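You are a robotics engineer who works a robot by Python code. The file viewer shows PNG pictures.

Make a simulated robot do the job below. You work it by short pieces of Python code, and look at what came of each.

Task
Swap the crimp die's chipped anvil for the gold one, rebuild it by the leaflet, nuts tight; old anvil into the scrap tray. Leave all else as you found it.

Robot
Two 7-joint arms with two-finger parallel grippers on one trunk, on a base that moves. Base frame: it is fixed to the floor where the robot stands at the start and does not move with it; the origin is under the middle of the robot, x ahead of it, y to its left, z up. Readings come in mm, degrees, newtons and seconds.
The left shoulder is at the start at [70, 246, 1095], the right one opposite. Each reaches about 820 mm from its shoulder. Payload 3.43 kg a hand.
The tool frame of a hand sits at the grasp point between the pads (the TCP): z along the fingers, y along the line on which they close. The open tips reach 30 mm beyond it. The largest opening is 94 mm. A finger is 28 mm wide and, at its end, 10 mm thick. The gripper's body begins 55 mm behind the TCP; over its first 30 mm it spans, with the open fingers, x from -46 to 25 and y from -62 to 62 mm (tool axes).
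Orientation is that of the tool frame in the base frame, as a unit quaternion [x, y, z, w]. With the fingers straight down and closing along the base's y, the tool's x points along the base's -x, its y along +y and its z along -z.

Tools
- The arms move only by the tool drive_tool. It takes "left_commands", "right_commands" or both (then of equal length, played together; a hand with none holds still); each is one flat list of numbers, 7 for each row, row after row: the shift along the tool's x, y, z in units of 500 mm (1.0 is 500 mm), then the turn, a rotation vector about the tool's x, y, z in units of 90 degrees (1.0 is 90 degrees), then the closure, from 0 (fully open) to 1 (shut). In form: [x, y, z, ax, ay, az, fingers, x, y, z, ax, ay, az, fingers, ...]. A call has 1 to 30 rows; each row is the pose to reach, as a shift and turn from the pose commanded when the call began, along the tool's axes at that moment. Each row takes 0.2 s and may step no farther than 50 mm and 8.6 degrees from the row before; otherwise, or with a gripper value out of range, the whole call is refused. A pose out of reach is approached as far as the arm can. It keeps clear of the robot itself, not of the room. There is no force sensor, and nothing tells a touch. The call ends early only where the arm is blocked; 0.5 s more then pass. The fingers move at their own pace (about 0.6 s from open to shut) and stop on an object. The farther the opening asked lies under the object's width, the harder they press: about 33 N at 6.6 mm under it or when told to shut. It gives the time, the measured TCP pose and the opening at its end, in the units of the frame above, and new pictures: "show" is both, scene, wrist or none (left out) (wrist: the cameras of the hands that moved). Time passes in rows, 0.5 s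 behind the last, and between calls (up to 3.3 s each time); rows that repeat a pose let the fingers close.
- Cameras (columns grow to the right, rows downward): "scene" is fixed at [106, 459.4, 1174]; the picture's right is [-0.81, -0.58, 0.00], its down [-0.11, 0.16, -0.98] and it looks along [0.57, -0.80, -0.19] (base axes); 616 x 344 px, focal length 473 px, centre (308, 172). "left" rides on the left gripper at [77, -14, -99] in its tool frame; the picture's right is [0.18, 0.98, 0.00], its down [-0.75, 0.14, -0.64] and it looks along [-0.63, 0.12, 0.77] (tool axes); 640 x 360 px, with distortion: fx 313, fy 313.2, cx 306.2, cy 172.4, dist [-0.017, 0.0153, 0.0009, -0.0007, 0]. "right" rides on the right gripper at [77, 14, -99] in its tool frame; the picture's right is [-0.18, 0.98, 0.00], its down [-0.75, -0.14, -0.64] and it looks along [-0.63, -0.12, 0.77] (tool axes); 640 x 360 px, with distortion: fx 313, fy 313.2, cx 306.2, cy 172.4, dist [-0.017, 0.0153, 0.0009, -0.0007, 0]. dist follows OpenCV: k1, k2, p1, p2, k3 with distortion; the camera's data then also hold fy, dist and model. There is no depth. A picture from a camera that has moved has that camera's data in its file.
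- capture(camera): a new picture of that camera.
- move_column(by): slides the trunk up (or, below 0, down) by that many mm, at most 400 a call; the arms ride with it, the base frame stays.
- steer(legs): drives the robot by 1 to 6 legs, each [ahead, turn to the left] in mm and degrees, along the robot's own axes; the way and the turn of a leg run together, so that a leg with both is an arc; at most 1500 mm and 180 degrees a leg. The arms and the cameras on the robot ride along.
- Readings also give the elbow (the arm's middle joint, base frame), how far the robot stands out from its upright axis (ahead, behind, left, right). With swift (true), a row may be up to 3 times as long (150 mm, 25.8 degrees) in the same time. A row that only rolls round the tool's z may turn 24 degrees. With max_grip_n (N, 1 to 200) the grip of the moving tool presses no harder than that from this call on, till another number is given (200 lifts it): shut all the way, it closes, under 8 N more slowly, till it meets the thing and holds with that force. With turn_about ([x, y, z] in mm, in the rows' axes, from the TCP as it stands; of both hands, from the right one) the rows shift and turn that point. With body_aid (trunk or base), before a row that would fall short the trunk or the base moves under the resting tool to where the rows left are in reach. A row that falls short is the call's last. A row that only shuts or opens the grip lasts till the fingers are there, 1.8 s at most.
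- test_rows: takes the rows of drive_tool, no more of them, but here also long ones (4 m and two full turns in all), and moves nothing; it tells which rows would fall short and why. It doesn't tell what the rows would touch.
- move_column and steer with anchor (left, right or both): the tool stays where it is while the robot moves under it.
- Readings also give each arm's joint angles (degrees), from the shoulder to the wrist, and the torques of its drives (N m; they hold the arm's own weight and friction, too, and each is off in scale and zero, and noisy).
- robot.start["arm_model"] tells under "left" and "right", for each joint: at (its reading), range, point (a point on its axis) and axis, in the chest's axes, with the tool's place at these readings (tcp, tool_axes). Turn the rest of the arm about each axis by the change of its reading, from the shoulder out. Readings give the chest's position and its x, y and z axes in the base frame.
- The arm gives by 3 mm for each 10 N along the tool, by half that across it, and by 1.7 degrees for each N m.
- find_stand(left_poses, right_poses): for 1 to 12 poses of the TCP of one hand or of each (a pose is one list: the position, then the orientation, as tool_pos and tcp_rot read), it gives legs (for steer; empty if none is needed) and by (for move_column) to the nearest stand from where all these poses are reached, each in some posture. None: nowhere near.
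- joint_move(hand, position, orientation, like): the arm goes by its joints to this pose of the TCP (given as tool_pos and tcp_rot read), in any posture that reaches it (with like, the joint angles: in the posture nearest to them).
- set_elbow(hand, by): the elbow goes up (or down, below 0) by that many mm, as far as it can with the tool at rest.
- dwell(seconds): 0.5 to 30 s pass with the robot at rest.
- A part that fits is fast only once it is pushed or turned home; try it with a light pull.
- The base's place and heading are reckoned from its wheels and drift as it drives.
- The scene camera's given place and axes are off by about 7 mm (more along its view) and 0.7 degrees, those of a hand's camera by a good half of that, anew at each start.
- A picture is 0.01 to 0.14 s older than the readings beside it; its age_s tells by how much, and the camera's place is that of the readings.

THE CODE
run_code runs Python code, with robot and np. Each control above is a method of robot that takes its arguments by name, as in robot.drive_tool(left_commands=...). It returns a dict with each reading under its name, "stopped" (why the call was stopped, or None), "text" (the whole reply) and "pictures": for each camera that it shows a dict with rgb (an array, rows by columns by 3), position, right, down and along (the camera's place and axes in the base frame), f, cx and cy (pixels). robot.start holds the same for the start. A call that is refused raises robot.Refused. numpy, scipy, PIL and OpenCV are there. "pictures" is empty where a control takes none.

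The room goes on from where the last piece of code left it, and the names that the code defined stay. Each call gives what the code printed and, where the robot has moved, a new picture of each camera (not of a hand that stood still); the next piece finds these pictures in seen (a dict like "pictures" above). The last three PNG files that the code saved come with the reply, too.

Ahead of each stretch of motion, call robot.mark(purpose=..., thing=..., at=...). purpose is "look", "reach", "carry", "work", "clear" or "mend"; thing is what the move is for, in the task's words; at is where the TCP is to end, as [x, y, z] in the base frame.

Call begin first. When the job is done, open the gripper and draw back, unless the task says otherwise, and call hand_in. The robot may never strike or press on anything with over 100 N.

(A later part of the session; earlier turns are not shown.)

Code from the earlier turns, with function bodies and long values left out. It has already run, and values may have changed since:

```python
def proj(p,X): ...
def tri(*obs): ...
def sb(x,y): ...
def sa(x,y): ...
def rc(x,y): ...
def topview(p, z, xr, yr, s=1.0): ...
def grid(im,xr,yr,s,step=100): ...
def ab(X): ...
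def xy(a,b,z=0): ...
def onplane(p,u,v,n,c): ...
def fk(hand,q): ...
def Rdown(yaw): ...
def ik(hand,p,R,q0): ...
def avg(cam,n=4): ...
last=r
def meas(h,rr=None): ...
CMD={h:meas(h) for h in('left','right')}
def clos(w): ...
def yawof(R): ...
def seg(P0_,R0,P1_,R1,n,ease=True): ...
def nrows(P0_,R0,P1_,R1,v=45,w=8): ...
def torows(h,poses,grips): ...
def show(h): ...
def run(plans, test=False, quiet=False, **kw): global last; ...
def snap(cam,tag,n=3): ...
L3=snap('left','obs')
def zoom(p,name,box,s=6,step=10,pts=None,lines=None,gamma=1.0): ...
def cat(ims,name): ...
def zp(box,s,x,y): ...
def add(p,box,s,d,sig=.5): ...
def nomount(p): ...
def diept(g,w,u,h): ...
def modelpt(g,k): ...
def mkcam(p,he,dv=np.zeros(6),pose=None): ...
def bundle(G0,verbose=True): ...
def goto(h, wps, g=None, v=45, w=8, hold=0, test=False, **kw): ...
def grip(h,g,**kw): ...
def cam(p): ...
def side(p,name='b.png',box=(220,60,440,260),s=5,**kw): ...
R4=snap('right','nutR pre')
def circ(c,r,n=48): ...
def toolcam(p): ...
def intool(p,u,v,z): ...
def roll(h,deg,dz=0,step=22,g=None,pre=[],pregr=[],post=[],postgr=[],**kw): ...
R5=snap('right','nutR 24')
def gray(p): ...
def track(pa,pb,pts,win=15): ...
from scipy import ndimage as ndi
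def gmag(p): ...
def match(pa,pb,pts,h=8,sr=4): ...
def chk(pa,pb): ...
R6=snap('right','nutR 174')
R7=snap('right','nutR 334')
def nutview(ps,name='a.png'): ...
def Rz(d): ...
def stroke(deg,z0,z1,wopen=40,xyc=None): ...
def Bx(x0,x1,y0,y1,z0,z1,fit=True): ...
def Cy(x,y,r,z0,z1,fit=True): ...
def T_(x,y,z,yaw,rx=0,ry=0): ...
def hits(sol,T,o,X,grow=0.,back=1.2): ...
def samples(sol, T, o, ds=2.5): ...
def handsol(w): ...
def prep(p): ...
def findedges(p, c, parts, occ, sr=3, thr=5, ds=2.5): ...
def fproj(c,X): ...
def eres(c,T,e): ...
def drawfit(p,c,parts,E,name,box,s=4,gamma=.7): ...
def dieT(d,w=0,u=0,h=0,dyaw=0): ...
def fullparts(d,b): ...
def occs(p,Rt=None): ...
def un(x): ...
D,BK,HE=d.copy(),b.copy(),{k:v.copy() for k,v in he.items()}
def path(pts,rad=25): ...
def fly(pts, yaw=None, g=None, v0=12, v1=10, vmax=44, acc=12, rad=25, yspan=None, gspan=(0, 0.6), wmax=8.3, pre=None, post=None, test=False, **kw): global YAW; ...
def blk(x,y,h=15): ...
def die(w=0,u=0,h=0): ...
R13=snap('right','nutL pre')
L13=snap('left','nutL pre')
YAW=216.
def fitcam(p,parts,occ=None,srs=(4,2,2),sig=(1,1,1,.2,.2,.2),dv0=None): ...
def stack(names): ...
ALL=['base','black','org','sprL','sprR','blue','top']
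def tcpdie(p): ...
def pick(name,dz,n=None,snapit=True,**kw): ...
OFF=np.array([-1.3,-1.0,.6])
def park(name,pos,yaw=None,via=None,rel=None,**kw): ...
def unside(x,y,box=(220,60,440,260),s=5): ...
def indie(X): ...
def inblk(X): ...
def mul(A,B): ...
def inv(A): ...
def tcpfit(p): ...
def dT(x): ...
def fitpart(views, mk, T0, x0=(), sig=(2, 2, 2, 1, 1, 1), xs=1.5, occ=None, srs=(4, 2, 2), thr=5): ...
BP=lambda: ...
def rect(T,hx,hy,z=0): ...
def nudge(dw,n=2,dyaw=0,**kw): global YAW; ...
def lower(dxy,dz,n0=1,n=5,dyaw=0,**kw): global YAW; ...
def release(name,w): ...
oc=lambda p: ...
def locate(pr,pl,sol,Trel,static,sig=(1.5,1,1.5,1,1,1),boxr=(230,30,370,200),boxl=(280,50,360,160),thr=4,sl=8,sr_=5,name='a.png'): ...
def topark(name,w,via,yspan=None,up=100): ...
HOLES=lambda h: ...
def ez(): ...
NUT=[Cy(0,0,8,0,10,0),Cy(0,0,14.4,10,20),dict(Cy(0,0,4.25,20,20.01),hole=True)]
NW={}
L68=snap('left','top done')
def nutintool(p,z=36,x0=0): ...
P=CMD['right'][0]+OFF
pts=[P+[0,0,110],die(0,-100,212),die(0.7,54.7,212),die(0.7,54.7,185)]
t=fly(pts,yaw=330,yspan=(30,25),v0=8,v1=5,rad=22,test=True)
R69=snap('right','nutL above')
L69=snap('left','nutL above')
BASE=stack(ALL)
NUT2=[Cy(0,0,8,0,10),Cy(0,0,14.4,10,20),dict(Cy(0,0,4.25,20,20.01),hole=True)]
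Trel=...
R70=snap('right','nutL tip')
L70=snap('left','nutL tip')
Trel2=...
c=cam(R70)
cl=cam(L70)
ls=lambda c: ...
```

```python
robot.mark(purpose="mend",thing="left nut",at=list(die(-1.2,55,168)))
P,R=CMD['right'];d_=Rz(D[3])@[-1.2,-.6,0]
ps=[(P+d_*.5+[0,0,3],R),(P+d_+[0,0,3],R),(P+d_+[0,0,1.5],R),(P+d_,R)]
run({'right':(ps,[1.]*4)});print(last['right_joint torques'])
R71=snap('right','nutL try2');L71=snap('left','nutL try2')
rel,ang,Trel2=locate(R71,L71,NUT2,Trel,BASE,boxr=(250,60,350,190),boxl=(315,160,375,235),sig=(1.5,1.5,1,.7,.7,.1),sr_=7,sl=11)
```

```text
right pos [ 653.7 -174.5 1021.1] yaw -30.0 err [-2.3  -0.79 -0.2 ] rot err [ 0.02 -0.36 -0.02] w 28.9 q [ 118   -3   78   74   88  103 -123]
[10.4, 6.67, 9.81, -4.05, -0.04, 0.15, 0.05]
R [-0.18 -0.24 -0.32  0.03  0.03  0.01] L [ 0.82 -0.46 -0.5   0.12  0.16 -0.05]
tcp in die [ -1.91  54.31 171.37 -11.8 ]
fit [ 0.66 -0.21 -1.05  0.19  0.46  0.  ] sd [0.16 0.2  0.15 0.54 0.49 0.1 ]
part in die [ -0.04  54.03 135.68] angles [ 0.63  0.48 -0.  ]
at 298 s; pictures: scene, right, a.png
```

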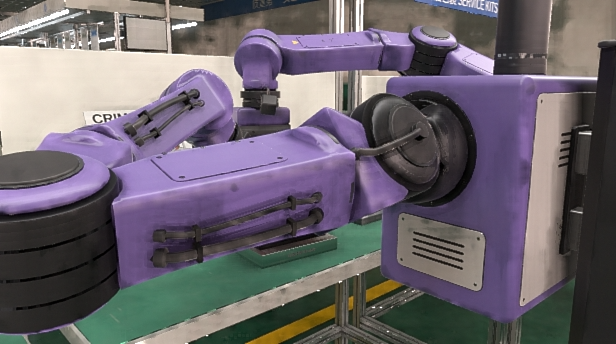

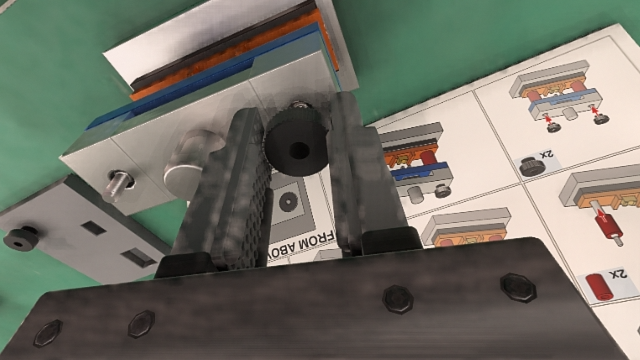

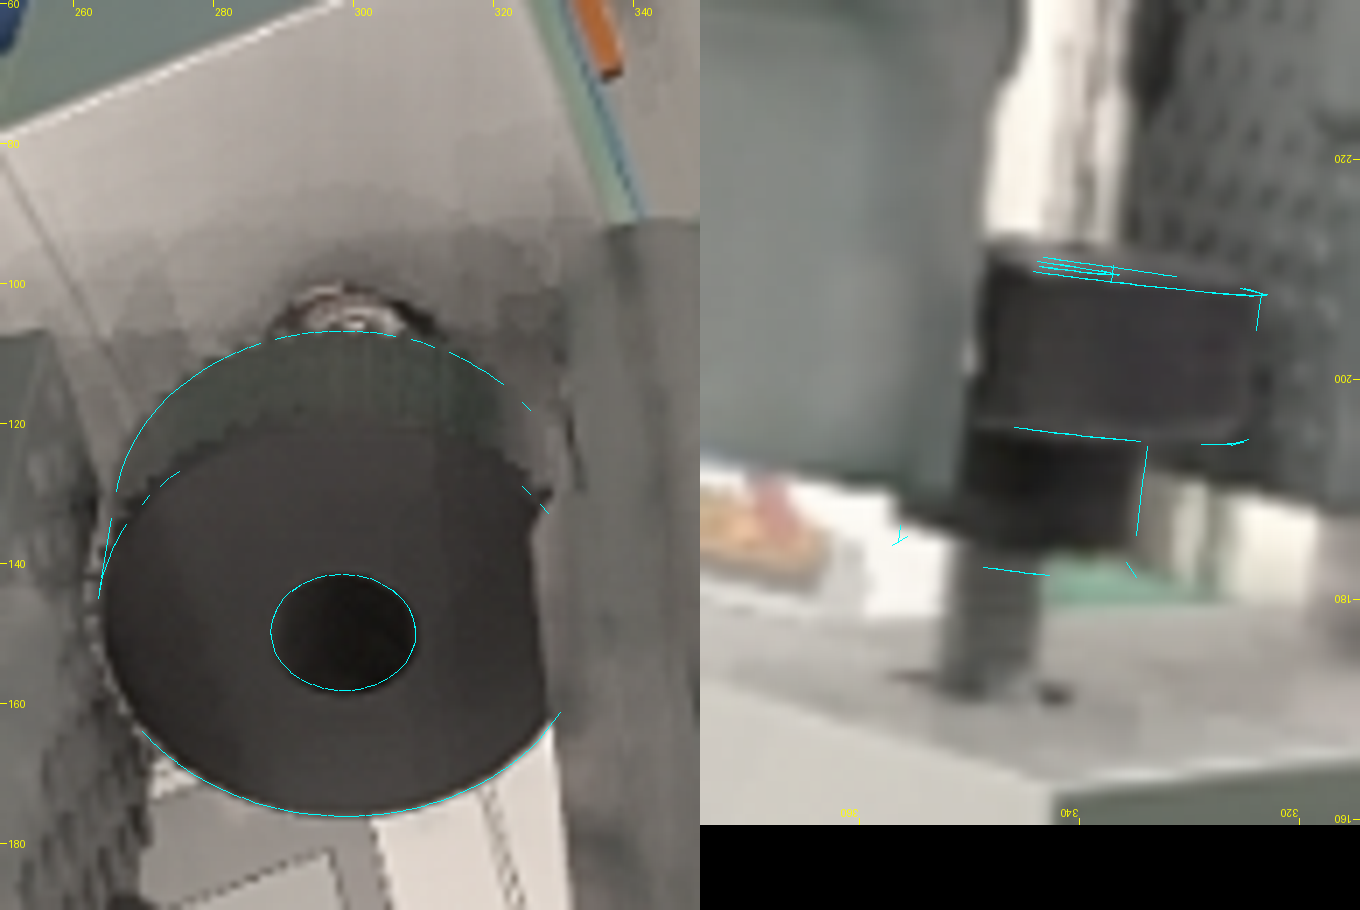

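```python
robot.mark(purpose="work",thing="left nut",at=list(die(0,55,161)))
lower(Rz(D[3])@[.5,.2,0],7,n=2)
z_start=meas('right')[0][2];print('h tcp',z_start-D[2])
La=snap('left','nutL at thread')
def turn(deg,dz,dxy=(0,0),pre=False,step=23.8,**kw):
    global YAW
    P,R=CMD['right'];n=int(np.ceil(abs(deg)/step))
    ps=[(P+np.r_[dxy,0]*min(1,i/4)+[0,0,dz*i/n],Rz(deg*i/n)@R) for i in range(1,n+1)]
    if pre: ps=[(P,R)]+ps
    r_=run({'right':(ps,[1.]*len(ps))},**kw);YAW+=deg;print('h tcp %.1f'%(meas('right')[0][2]-D[2]),last['right_joint torques']);return r_
turn(-294,-1.2,dxy=(Rz(D[3])@[.6,.2,0])[:2])
R72=snap('right','nutL s1');L72=snap('left','nutL s1')
cat([side(p,None,(315,160,375,225),7,gamma=.6) for p in(La,L72,L13)],'b.png');nutview([R71,R72,R13])
```

```text
right pos [ 655.4 -174.4 1017. ] yaw -29.8 err [-1.14 -0.72  2.7 ] rot err [0.  0.  0.2] w 28.9 q [ 117   -3   77   74   88  102 -123]
[10.72, 7.37, 8.91, -5.21, -0.41, -0.23, 0.06]
h tcp 167.59598828738115
right pos [ 654.  -176.2 1014.8] yaw 36.1 err [-3.17 -2.52  1.7 ] rot err [-0.04  0.11  0.11] w 28.9 q [111  -2  83  74  78 108 170]
h tcp 165.4 [10.15, 4.06, 9.88, -3.66, -0.32, -0.24, 0.06]
at 302 s; pictures: scene, right, b.png, a.png
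```

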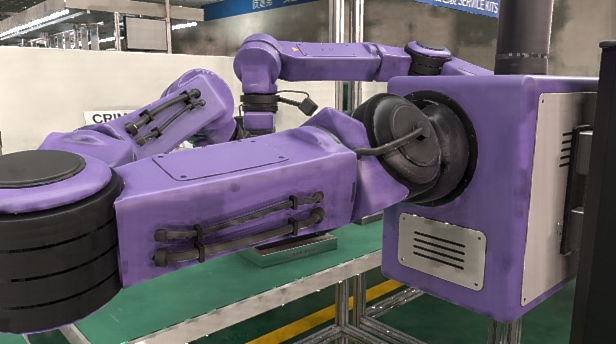

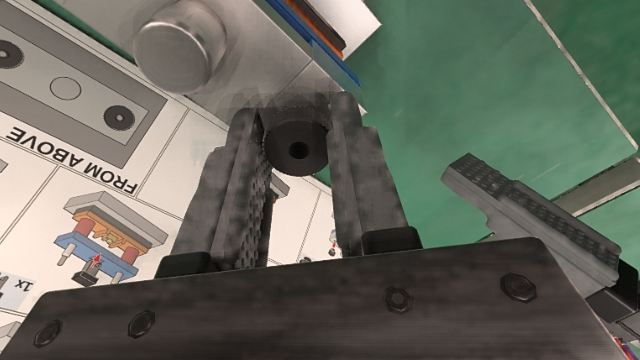

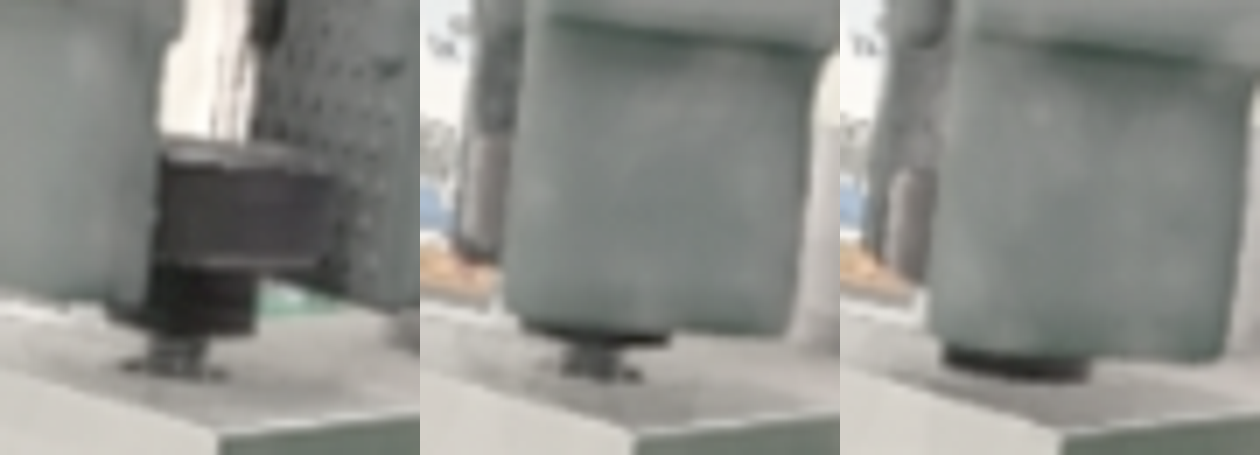

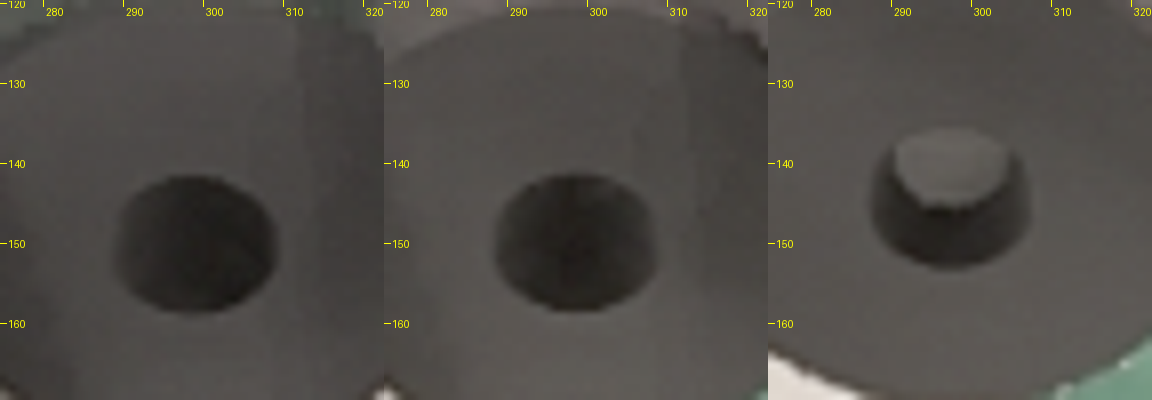

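```python
def rewind(h,deg=332,wopen=40,xyc=None):
    global YAW
    P,R=CMD['right'];n=int(np.ceil(abs(deg)/23.8));Pa=np.r_[P[:2] if xyc is None else xyc,D[2]+h-OFF[2]]
    ps=[(P,R)]+[(P+(Pa-P)*min(1,i/5),Rz(deg*i/n)@R) for i in range(1,n+1)]
    run({'right':(ps,[clos(wopen)]*len(ps))},quiet=True);YAW+=deg;print('regrip at',indie(meas('right')[0]))
hb=130.8
for k in range(2):
    rewind(hb+36);turn(-332,-2.2,pre=True);hb-=1.385
R73=snap('right','nutL s3');L73=snap('left','nutL s3')
cat([side(p,None,(315,160,375,225),7,gamma=.6) for p in(L72,L73,L13)],'b.png');nutview([R72,R73,R13])
```

```text
regrip at [ -0.67  56.86 166.  ]
right pos [ 654.4 -175.6 1014.2] yaw 35.7 err [-2.77 -1.92  0.8 ] rot err [-0.04  0.11 -0.25] w 28.7 q [112  -2  82  74  80 107 171]
h tcp 164.8 [10.37, 4.64, 9.66, -3.39, -0.06, 0.01, 0.09]
regrip at [ -1.    54.02 164.6 ]
right pos [ 655.4 -174.8 1012.8] yaw 36.0 err [-1.77 -1.12  0.78] rot err [-0.14  0.07  0.  ] w 28.9 q [112  -2  82  74  79 107 171]
h tcp 163.4 [9.24, 3.18, 9.81, -2.78, 0.19, 0.0, 0.08]
at 318 s; pictures: scene, b.png, a.png
```

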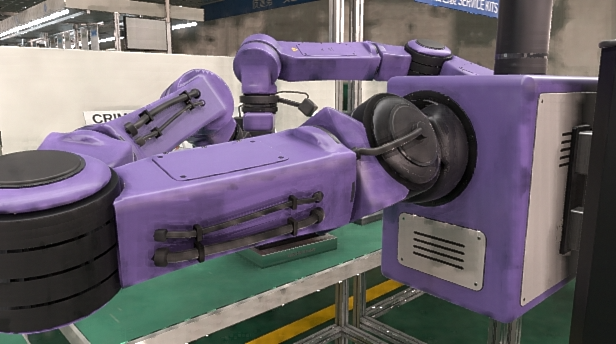

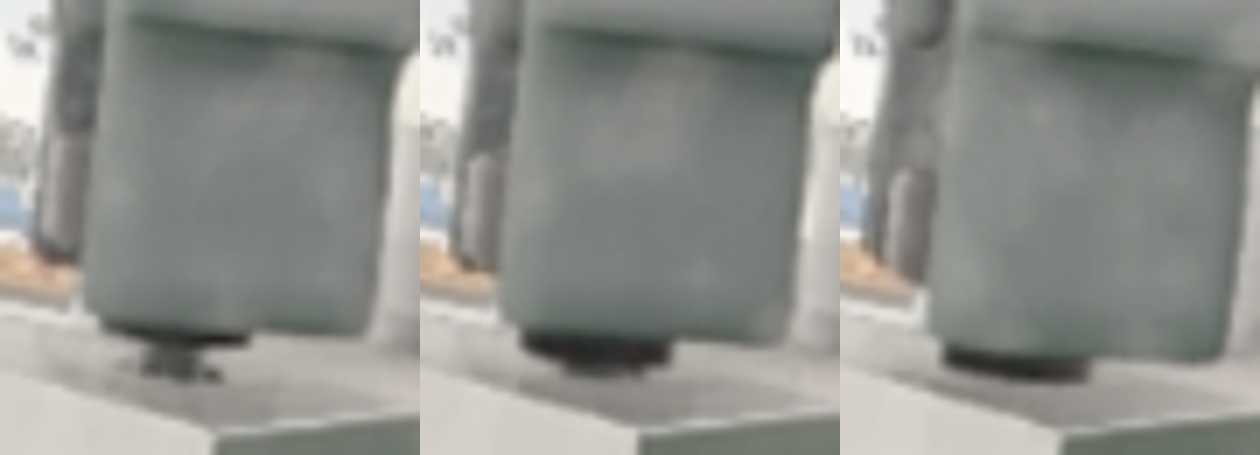

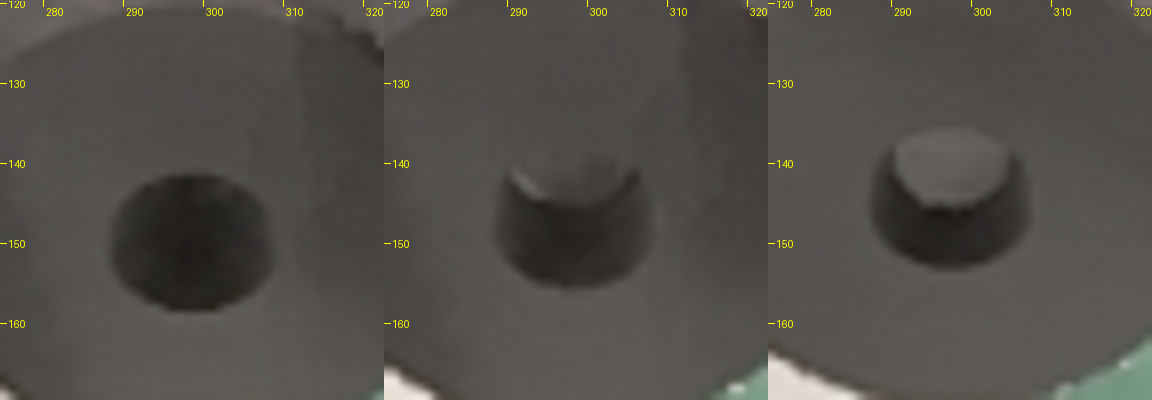

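```python
rewind(hb+36);turn(-332,-2.0,pre=True);hb-=1.385
R74=snap('right','nutL s4');L74=snap('left','nutL s4')
assert abs(last['right_joint torques'][6])<.25
rewind(hb+36);turn(-110,-1.0,pre=True)
R75=snap('right','nutL s5a');L75=snap('left','nutL s5a')
nutview([R74,R75,R13]);chk(L68,L75)
```

```text
regrip at [  1.72  54.38 163.2 ]
right pos [ 656.  -174.1 1010.6] yaw 36.3 err [-1.17 -0.42 -0.23] rot err [0.   0.   0.25] w 28.9 q [113  -2  82  74  80 106 171]
h tcp 161.2 [11.2, 4.71, 10.06, -3.11, 0.21, 0.27, 0.05]
regrip at [  0.31  56.13 160.8 ]
right pos [ 655.9 -175.7 1010.4] yaw -102.0 err [-1.27 -2.02 -0.05] rot err [-0.25 -0.06 -0.02] w 29.0 q [116  -3  78  74  86 103 -51]
h tcp 161.0 [10.53, 5.7, 10.19, -4.28, -0.06, 0.0, 0.11]
{'baseFR': (0.125, 0.125, 0.86), 'baseBL': (0.0, 0.125, 0.99), 'blackFL': (0.125, 0.125, 0.98), 'blackFR': (0.125, 0.0, 0.99), 'blueFL': (0.25, 0.25, 0.97), 'nutL': (-4.0, 3.625, 0.32), 'blk': (0.125, 0.0, 0.99), 'leaf': (0.5, 0.125, 0.98), 'leaf2': (-0.125, 0.0, 0.99)}
at 332 s; pictures: scene, right, a.png
```

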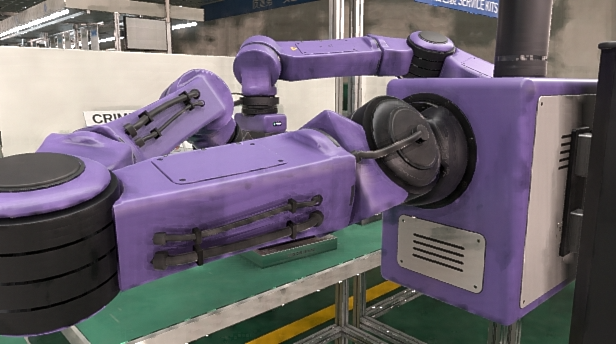

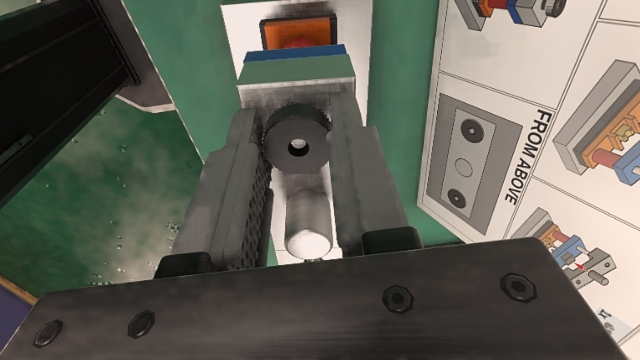

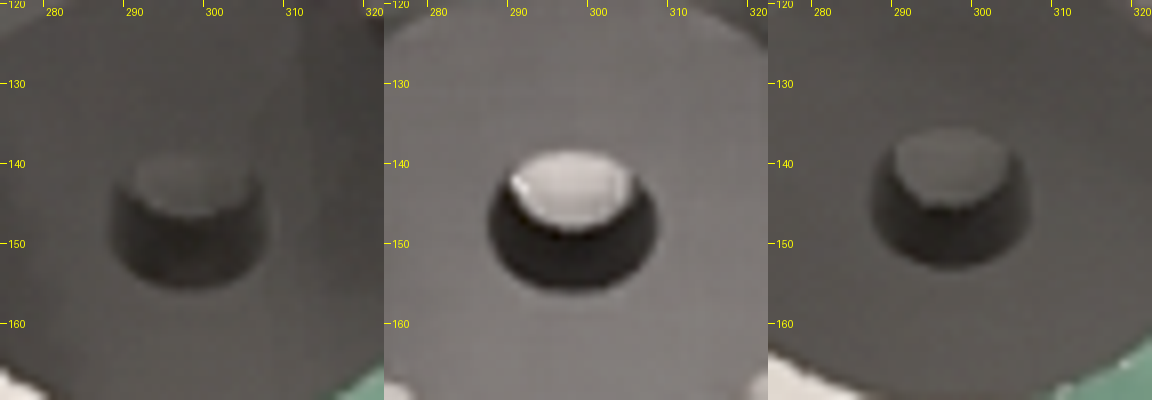

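```python
def tq(): return last['right_joint torques'][6]
def yerr(): return (yawof(meas('right')[1])-YAW+180)%360-180
for i in range(5):
    turn(-20,0,step=10,quiet=True);print(YAW,'tq',tq(),'yaw lag %.2f'%yerr(),last['right_width'])
    if abs(tq())>.25: break
R76=snap('right','nutL s5b');L76=snap('left','nutL s5b')
nutview([R75,R76,R13]);chk(L68,L76)
```

```text
h tcp 160.9 [10.82, 6.29, 10.48, -4.4, -0.12, -0.1, 0.13]
238 tq 0.13 yaw lag 0.05 29.0
h tcp 160.9 [10.85, 5.97, 10.33, -4.39, -0.06, -0.04, 0.15]
218 tq 0.15 yaw lag 0.17 29.0
h tcp 160.8 [10.61, 6.19, 10.19, -4.51, -0.09, 0.0, 0.3]
198 tq 0.3 yaw lag 0.53 29.0
{'baseFR': (0.0, 0.125, 0.87), 'baseBL': (0.0, 0.125, 0.99), 'blackFL': (0.0, 0.125, 0.98), 'blackFR': (0.125, 0.0, 0.99), 'blueFL': (0.0, 0.0, 0.98), 'nutL': (0.0, -0.5, 0.37), 'blk': (0.125, 0.0, 0.99), 'leaf': (0.5, 0.0, 0.99), 'leaf2': (-0.125, 0.0, 0.99)}
at 335 s; pictures: scene, right, a.png
```

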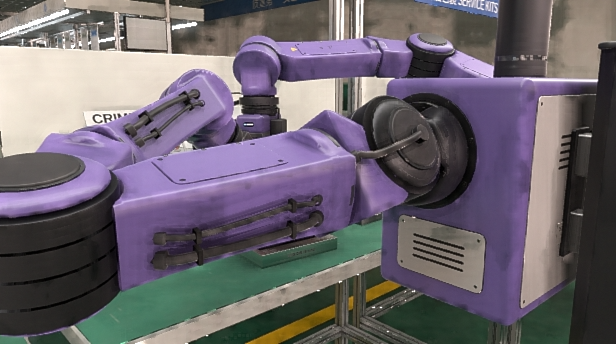

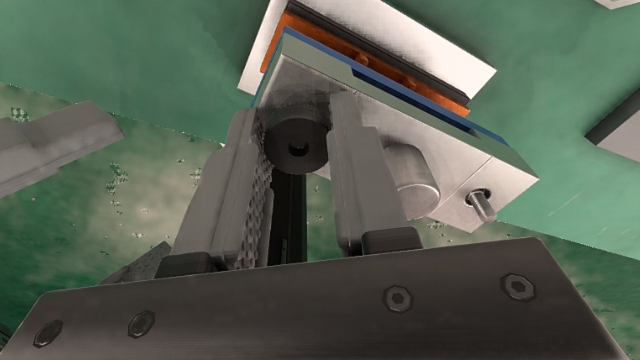

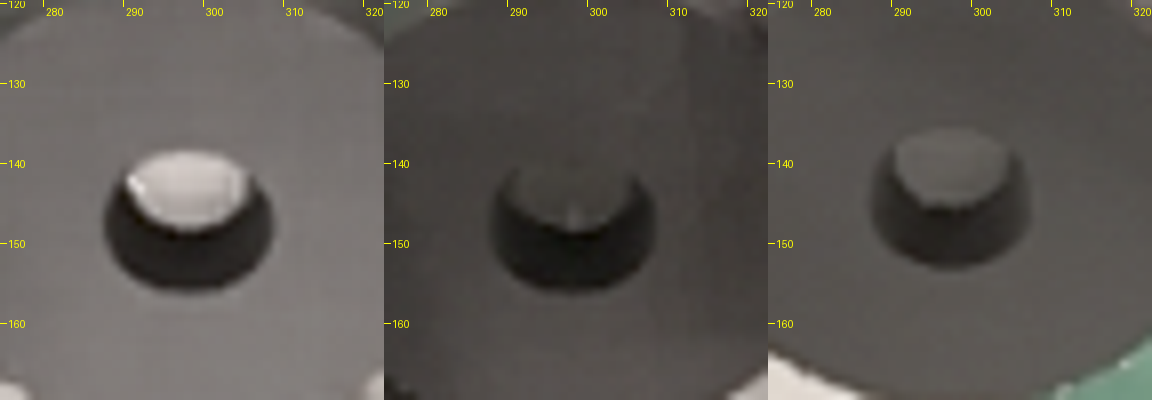

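```python
TP={'baseFR':(238,76),'baseBL':(429,60),'blackFL':(359,24),'blk':(251,112),'leaf2':(540,190)}
prev=tq()
for i in range(3):
    turn(-8,0,step=8,quiet=True);print(YAW,'tq',tq(),'yaw lag %.2f'%yerr(),last['right_width'])
    Lx=snap('left','tight',2);m=match(L68,Lx,[(429,60),(359,24),(251,112)]);print(m)
    if abs(tq())>.65 or abs(m[1][0]-m[2][0])>1: break
R77=snap('right','nutL s5c')
cat([zoom(p,None,(250,90,350,190),6,20,gamma=.6) for p in(R76,R77)],'a.png')
```

```text
h tcp 160.8 [10.69, 5.78, 10.04, -4.46, -0.02, 0.12, 0.3]
190 tq 0.3 yaw lag 0.67 29.0
[(np.float64(-0.125), np.float64(0.125), 0.99), (np.float64(-0.125), np.float64(0.125), 0.98), (np.float64(0.0), np.float64(0.0), 0.99)]
h tcp 160.7 [10.72, 5.91, 10.58, -4.36, -0.09, 0.0, 0.21]
182 tq 0.21 yaw lag 0.29 28.8
[(np.float64(-0.125), np.float64(0.125), 0.99), (np.float64(-0.125), np.float64(0.125), 0.98), (np.float64(0.0), np.float64(0.0), 0.99)]
h tcp 160.7 [10.45, 4.8, 10.25, -4.39, 0.04, 0.15, 0.32]
174 tq 0.32 yaw lag 0.73 28.6
[(np.float64(0.0), np.float64(0.125), 0.99), (np.float64(0.0), np.float64(0.0), 0.98), (np.float64(0.125), np.float64(0.0), 0.99)]
at 338 s; pictures: scene, right, a.png
```

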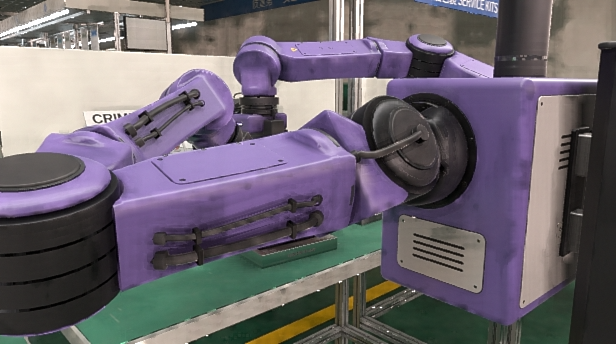

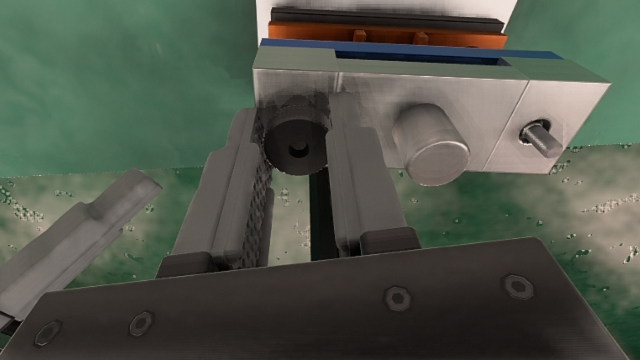

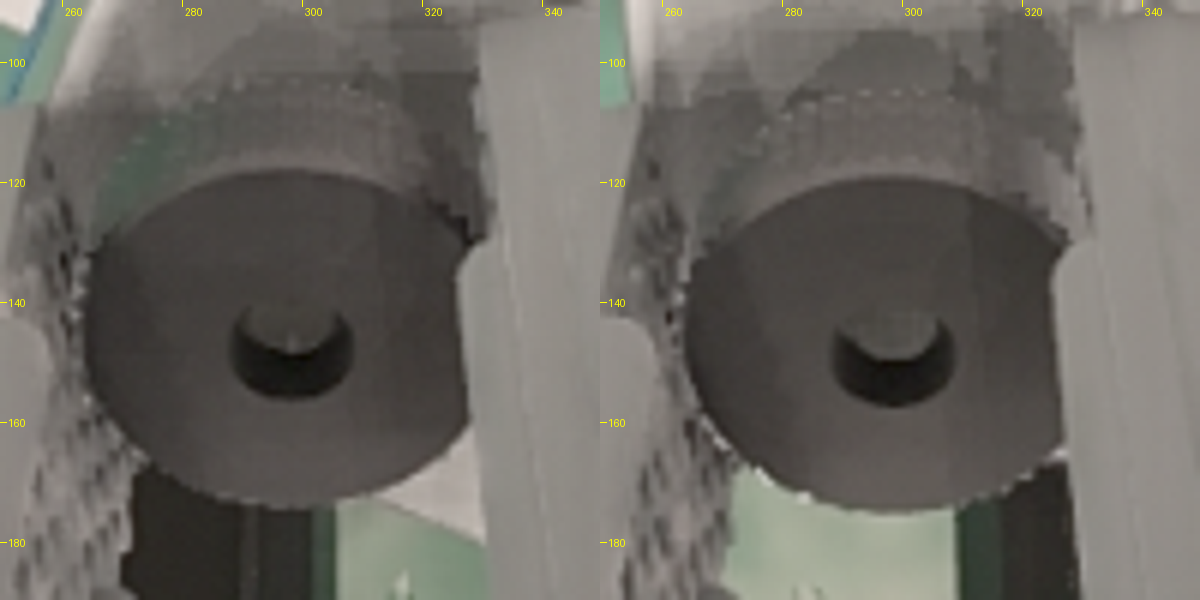

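```python
turn(-40,0,step=20,quiet=True);print(YAW,'tq',tq(),'yaw lag %.2f'%yerr(),last['right_width'])
R78=snap('right','nutL s5d',5);L78=snap('left','nutL s5d');chk(L68,L78)
def gap(p,u0=None):
    g=gray(p)[125:170,280:316];g=ndi.zoom(g,8,order=3,grid_mode=True,mode='nearest')
    s=ndi.gaussian_filter(g,4);dark=s<(s.min()+.35*(np.median(s)-s.min()));lab,n=ndi.label(dark);k=np.argmax(np.bincount(lab.ravel())[1:])+1
    ys,xs=np.nonzero(lab==k);xc=int((xs.min()+xs.max())/2);pr=g[:,xc-12:xc+13].mean(1);yc=int(np.median(ys[np.abs(xs-xc)<8]))
    d=ndi.gaussian_filter1d(pr,4,order=1);a=yc-60+np.argmin(d[yc-60:yc]);b=yc+np.argmax(d[yc:yc+60])
    return round((b-a)/8,2)
print('orig',gap(R4),gap(R13),'24deg',gap(R5),'174',gap(R6),'334',gap(R7),'now',[gap(p) for p in(R73,R74,R75,R76,R77,R78)])
nutview([R77,R78,R13])
```

```text
h tcp 162.1 [10.76, 6.03, 10.66, -3.75, -0.11, -0.03, 0.23]
134 tq 0.23 yaw lag 0.46 28.4
{'baseFR': (-0.125, 0.125, 0.93), 'baseBL': (0.0, 0.0, 0.99), 'blackFL': (0.0, 0.0, 0.98), 'blk': (0.125, 0.0, 0.99), 'leaf2': (0.0, 0.0, 0.99)}
orig 8.25 8.25 24deg 8.12 174 9.0 334 9.75 now [np.float64(10.5), np.float64(9.12), np.float64(8.38), np.float64(8.0), np.float64(8.0), np.float64(7.88)]
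at 339 s; pictures: scene, right, a.png
```

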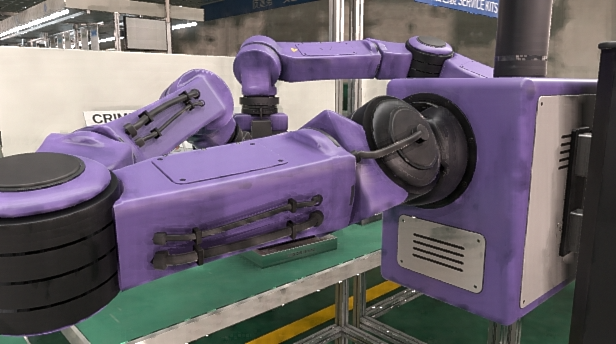

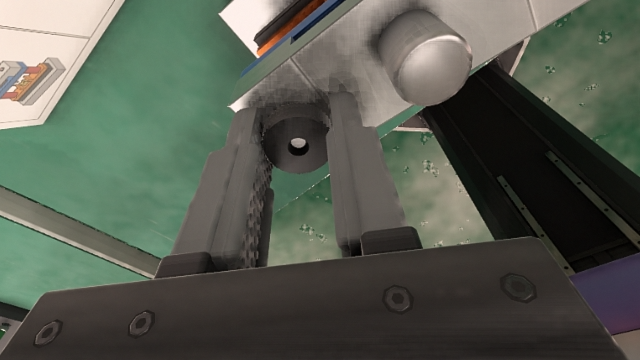

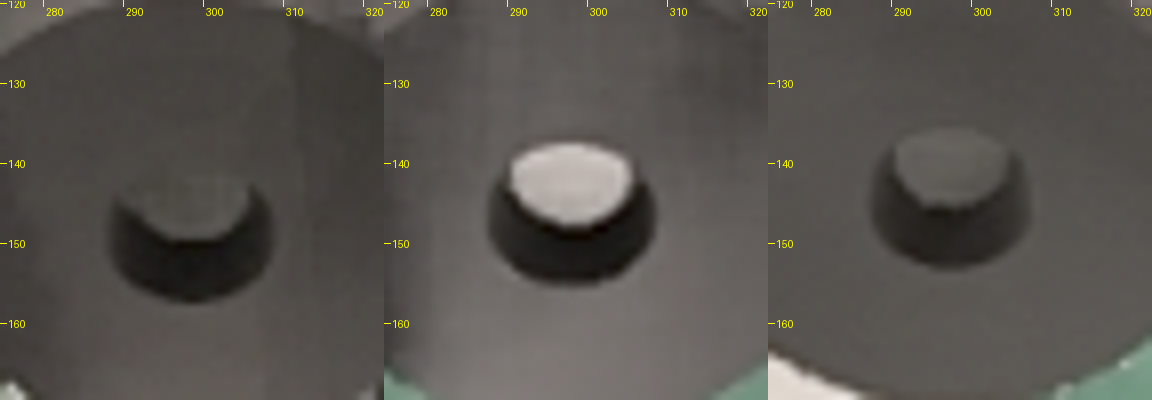

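```python
release('left nut',41)
tgt=NW['R']+[0,0,36.3]
robot.mark(purpose="reach",thing="right nut",at=list(tgt))
P=CMD['right'][0]+OFF
fly([np.r_[P[:2],D[2]+212],die(0,-110,208),tgt+[0,0,90],tgt],yaw=200,yspan=(40,40),v1=6,rad=22)
R79=snap('right','nutR regrasp');L79=snap('left','nutL done')
print('left nut vs start',match(L3,L79,[(331,190),(366,192),(349,178)],h=7),'plate',match(L3,L79,[(343,162),(349,115)],h=7))
T,E=nutintool(R79);print('nut in tool',T[0]);drawfit(R79,toolcam(R79),[(NUT,T)],E,'a.png',(240,80,360,200),6)
print(intool(R79,*np.array(proj(toolcam(R79),T[0]+[0,0,-20])[0]),meas('right')[0][2]-D[2]-35))
cat([side(p,None,(315,150,385,215),8,gamma=.7) for p in(L3,L79)],'b.png')
```

```text
right pos [ 609.9 -565.1  901.6] yaw -160.2 err [-2.44 -0.7   1.5 ] rot err [-0.13  0.09 -0.19] w 40.5 q [116  58  58 104  73  93 -20]
left nut vs start [(np.float64(0.125), np.float64(-0.125), 0.95), (np.float64(0.125), np.float64(0.25), 0.97), (np.float64(0.375), np.float64(0.125), 0.96)] plate [(np.float64(0.25), np.float64(0.125), 0.99), (np.float64(-0.375), np.float64(-0.625), 0.98)]
nut in tool [ 1.37 -0.57 34.77]
[-0.3  -0.95 17.2 ]
at 343 s; pictures: scene, right, a.png, b.png
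```

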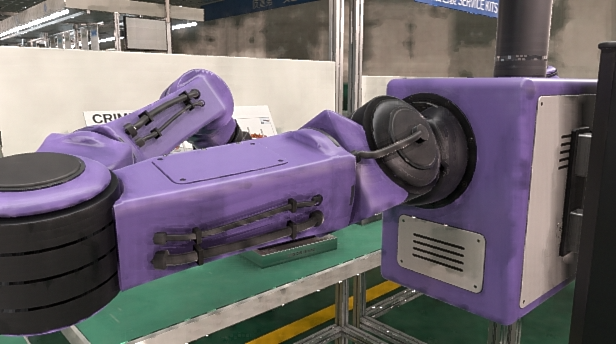

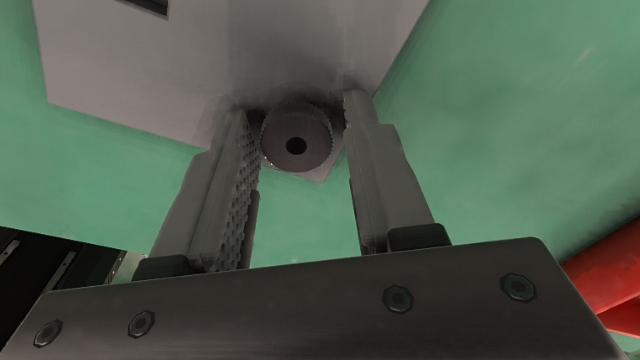

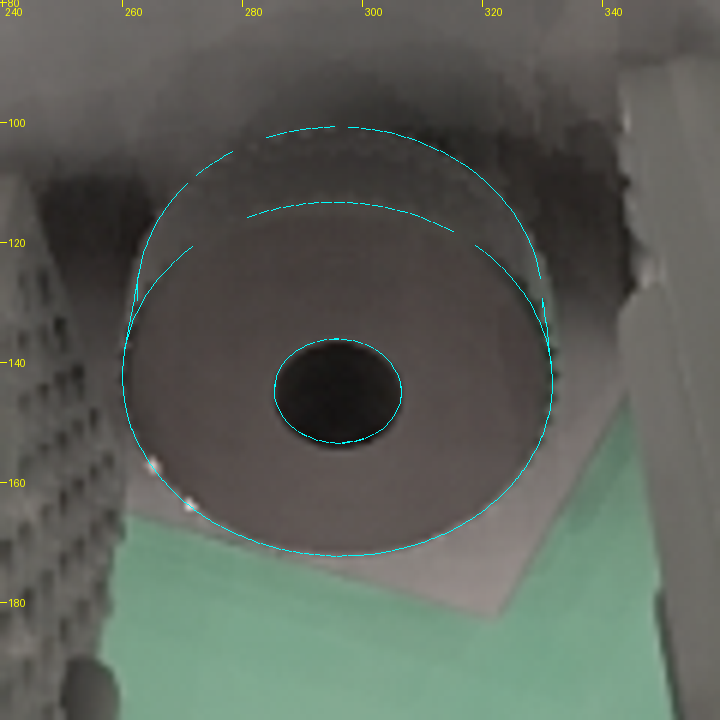

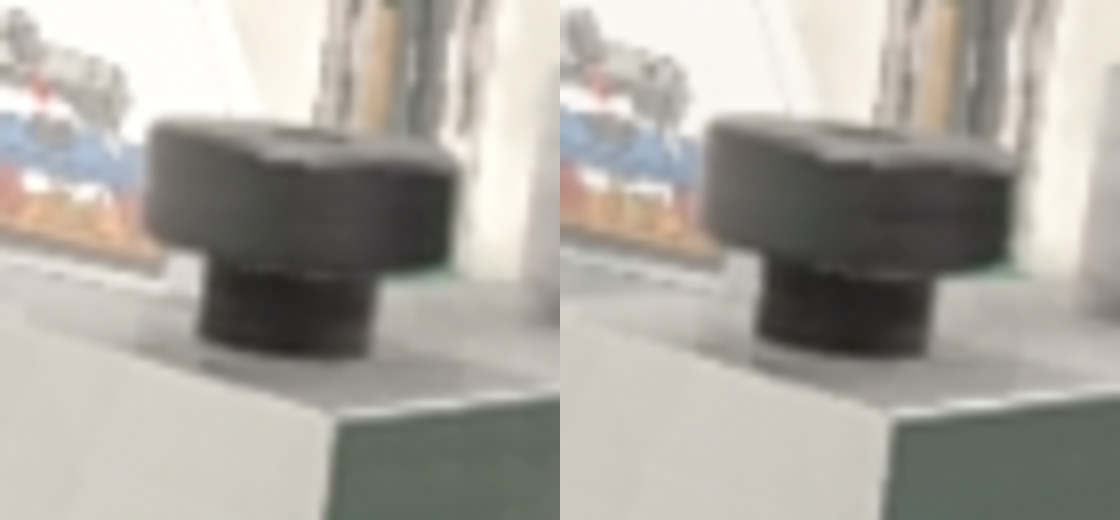

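```python
robot.mark(purpose="carry",thing="right nut",at=list(die(0,-55,168)))
grip('right',1.)
P=CMD['right'][0]+OFF
pts=[P+[0,0,110],die(0,-130,212),die(0.3,-55,212),die(0.3,-55,184.5)]
fly(pts,yaw=335,yspan=(30,22),v0=8,v1=4,rad=22)
R80=snap('right','nutR above');L80=snap('left','nutR above')
BASE=stack(ALL)+[(NUT,dieT(D,0,55,126))]
rel,ang,Trel=locate(R80,L80,NUT2,(np.array([0.2,0,36.3]),Rdown(YAW-D[3]).T),BASE,boxr=(230,40,370,200),boxl=(245,165,305,235),sig=(1.5,1.5,1,.7,.7,.1),sl=11)
print(Trel[0])
```

```text
right pos [ 609.1 -565.1  900.2] yaw -160.2 err [-3.24 -0.7   0.1 ] rot err [-0.11 -0.02 -0.19] w 29.0 q [116  58  58 104  73  93 -19]
right pos [ 621.2 -278.1 1035.8] yaw -25.0 err [-1.58  0.17  2.5 ] rot err [-0.22  0.05  0.04] w 29.0 q [ 124   18   74   95   90  101 -129]
R [-0.21 -0.56 -1.67 -0.08 -0.11 -0.07] L [0.29 0.2  0.23 0.16 0.18 0.11]
tcp in die [ -0.35 -54.58 184.73  -6.83]
fit [-0.55  0.01  0.89  0.16  0.35 -0.  ] sd [0.21 0.21 0.24 0.59 0.5  0.1 ]
part in die [ -1.   -54.71 149.31] angles [-0.12  0.19 -0.03]
[ 0.75 -0.06 35.41]
at 348 s; pictures: scene, right, a.png
```

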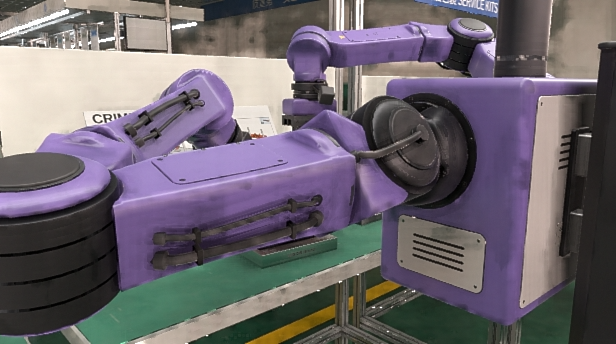

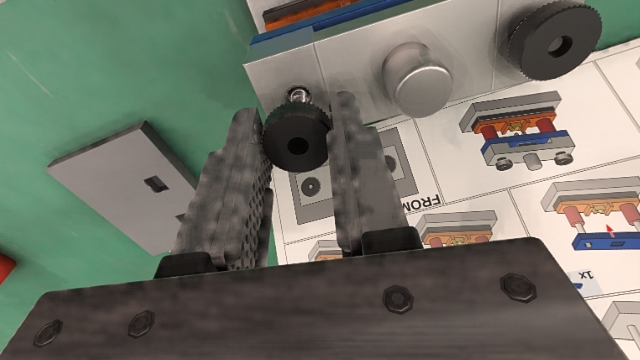

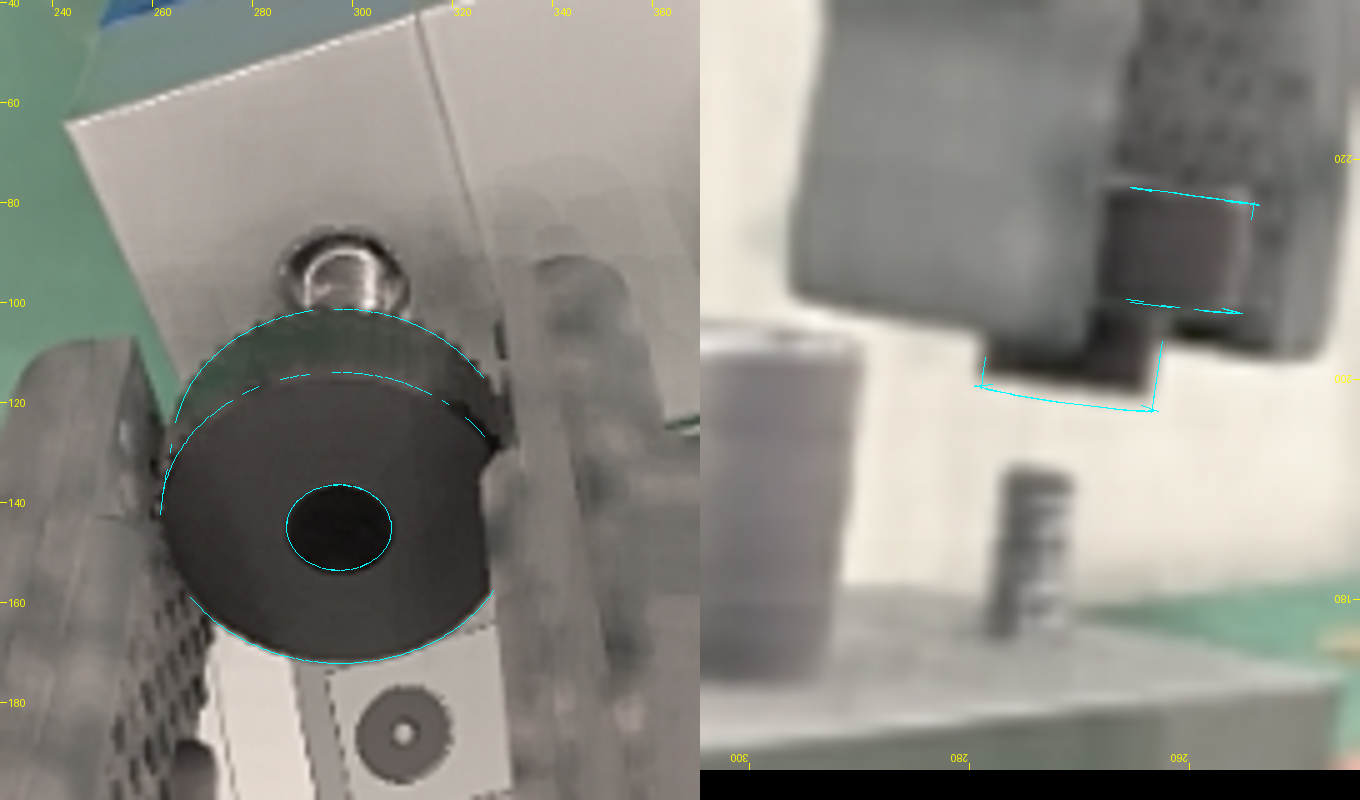

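```python
print(last['right_joint torques'])
P,R=CMD['right'];d_=Rz(D[3])@[.8,-.1,0]
ps=[(P+d_+[0,0,-2],R)]+[(P+d_+[0,0,-z],Rz(-a)@R) for z,a in((4.5,4),(6.5,11),(8.5,18),(10,25),(11.5,32))]
run({'right':(ps,[1.]*len(ps))});YAW-=32;print(last['right_joint torques'],ez())
R81=snap('right','nutR on');L81=snap('left','nutR on')
rel,ang,Trel2=locate(R81,L81,NUT2,Trel,BASE,boxr=(230,40,370,200),boxl=(245,160,305,230),sig=(1.5,1.5,1,.7,.7,.1),sl=11)
```

```text
[10.42, 2.71, 10.49, -4.56, -0.13, -0.07, 0.04]
right pos [ 622.2 -280.2 1020.7] yaw -57.0 err [-1.31 -1.59 -1.1 ] rot err [-0.2   0.11  0.03] w 29.0 q [122  18  74  96  90 100 -96]
[10.54, 2.37, 10.7, -4.68, 0.02, 0.06, 0.08] -1.1040117126187852
R [-0.38  0.31  0.41 -0.01 -0.05  0.01] L [ 0.27  0.08  0.19  0.16  0.15 -0.02]
tcp in die [  0.82 -55.48 171.7  -38.76]
fit [-0.63  0.38  0.7   0.63  0.8   0.  ] sd [0.18 0.19 0.13 0.55 0.44 0.1 ]
part in die [ -0.12 -54.54 136.99] angles [  0.88   0.82 -31.96]
at 350 s; pictures: scene, right, a.png
```

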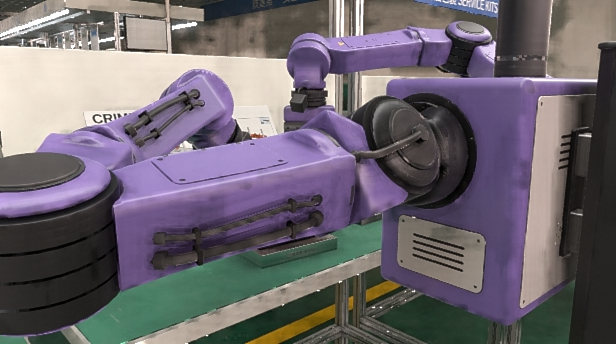

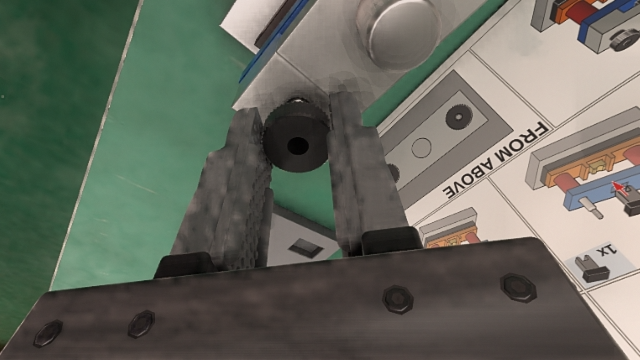

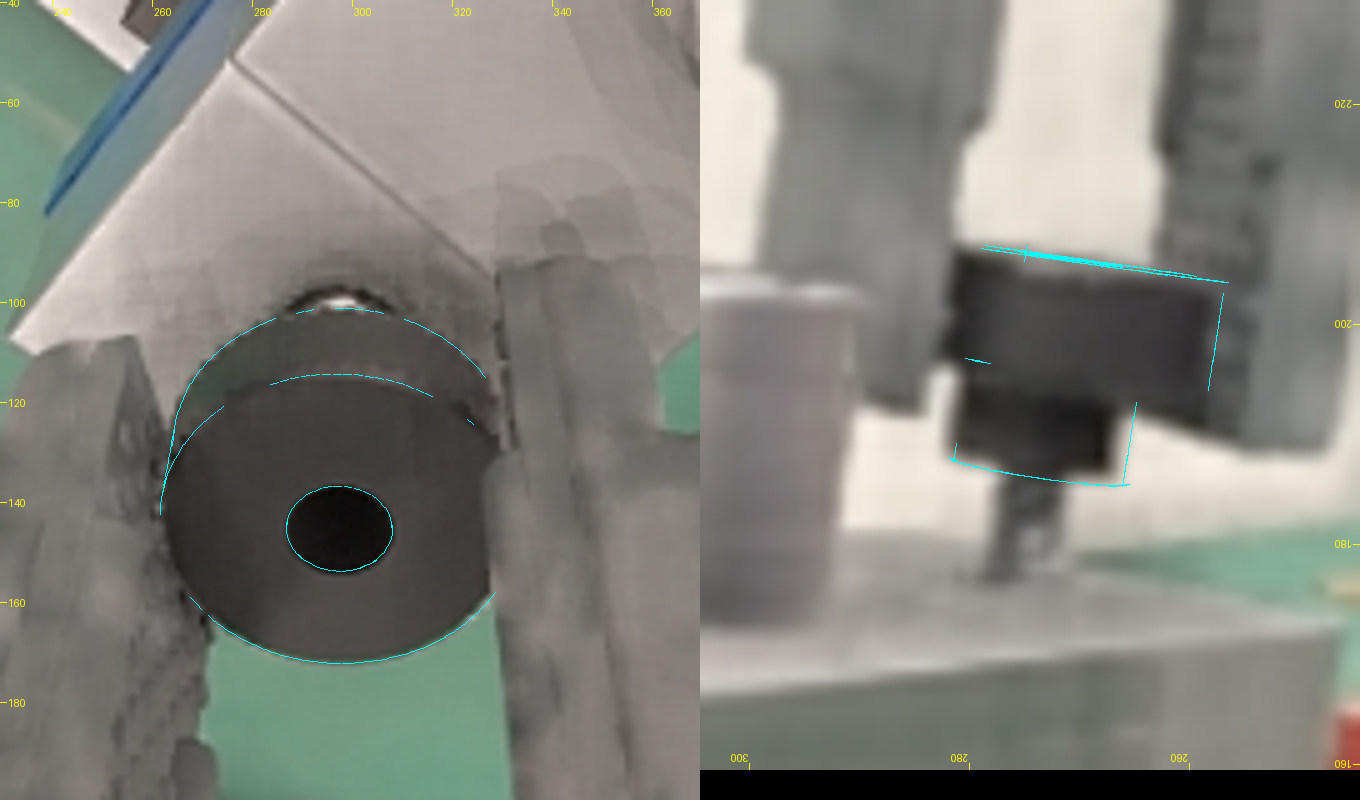

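```python
robot.mark(purpose="work",thing="right nut",at=list(die(0,-55,161)))
lower(Rz(D[3])@[-.3,0,0],8,n=2)
La=snap('left','nutR at thread');print('h tcp',meas('right')[0][2]-D[2])
turn(-(YAW-38),-1.1)
Lb=snap('left','nutR s1')
hb=130.9
for k in range(2):
    rewind(hb+36,deg=331);turn(-331,-2.2,pre=True);hb-=1.38
    assert abs(tq())<.25
R82=snap('right','nutR s3');L82=snap('left','nutR s3')
print('gap',gap(R82),'left nut at this stage',gap(R73))
cat([side(p,None,(250,165,310,225),7,gamma=.6) for p in(La,Lb,L82)],'b.png');nutview([R73,R82,R4])
```

```text
right pos [ 622.6 -280.1 1014.8] yaw -57.0 err [-0.62 -1.58  1.  ] rot err [-0.1   0.05  0.03] w 29.0 q [122  18  74  96  89  99 -95]
[10.2, 1.49, 9.97, -3.94, 0.0, 0.11, 0.07]
h tcp 165.3959882873811
right pos [ 622.  -278.1 1015.1] yaw 37.8 err [-1.22  0.42  2.4 ] rot err [-0.11 -0.04 -0.19] w 29.0 q [119  19  76  96  86 101 170]
h tcp 165.7 [9.59, 3.57, 9.26, -3.43, -0.1, 0.18, 0.09]
regrip at [  0.77 -54.77 165.9 ]
right pos [ 622.1 -279.5 1014.8] yaw 37.8 err [-1.12 -0.98  1.3 ] rot err [ 0.15 -0.07 -0.19] w 28.9 q [118  19  77  96  85 102 170]
h tcp 165.4 [9.47, 3.47, 9.02, -3.46, -0.08, 0.37, 0.09]
regrip at [  0.77 -55.41 164.9 ]
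right pos [ 620.9 -278.7 1013.3] yaw 37.9 err [-2.32 -0.18  1.18] rot err [-0.11 -0.04 -0.08] w 29.0 q [118  19  77  96  85 102 170]
h tcp 163.9 [9.8, 1.8, 10.42, -4.11, -0.19, -0.27, 0.11]
gap 10.75 left nut at this stage 10.5
at 369 s; pictures: scene, right, b.png, a.png
```

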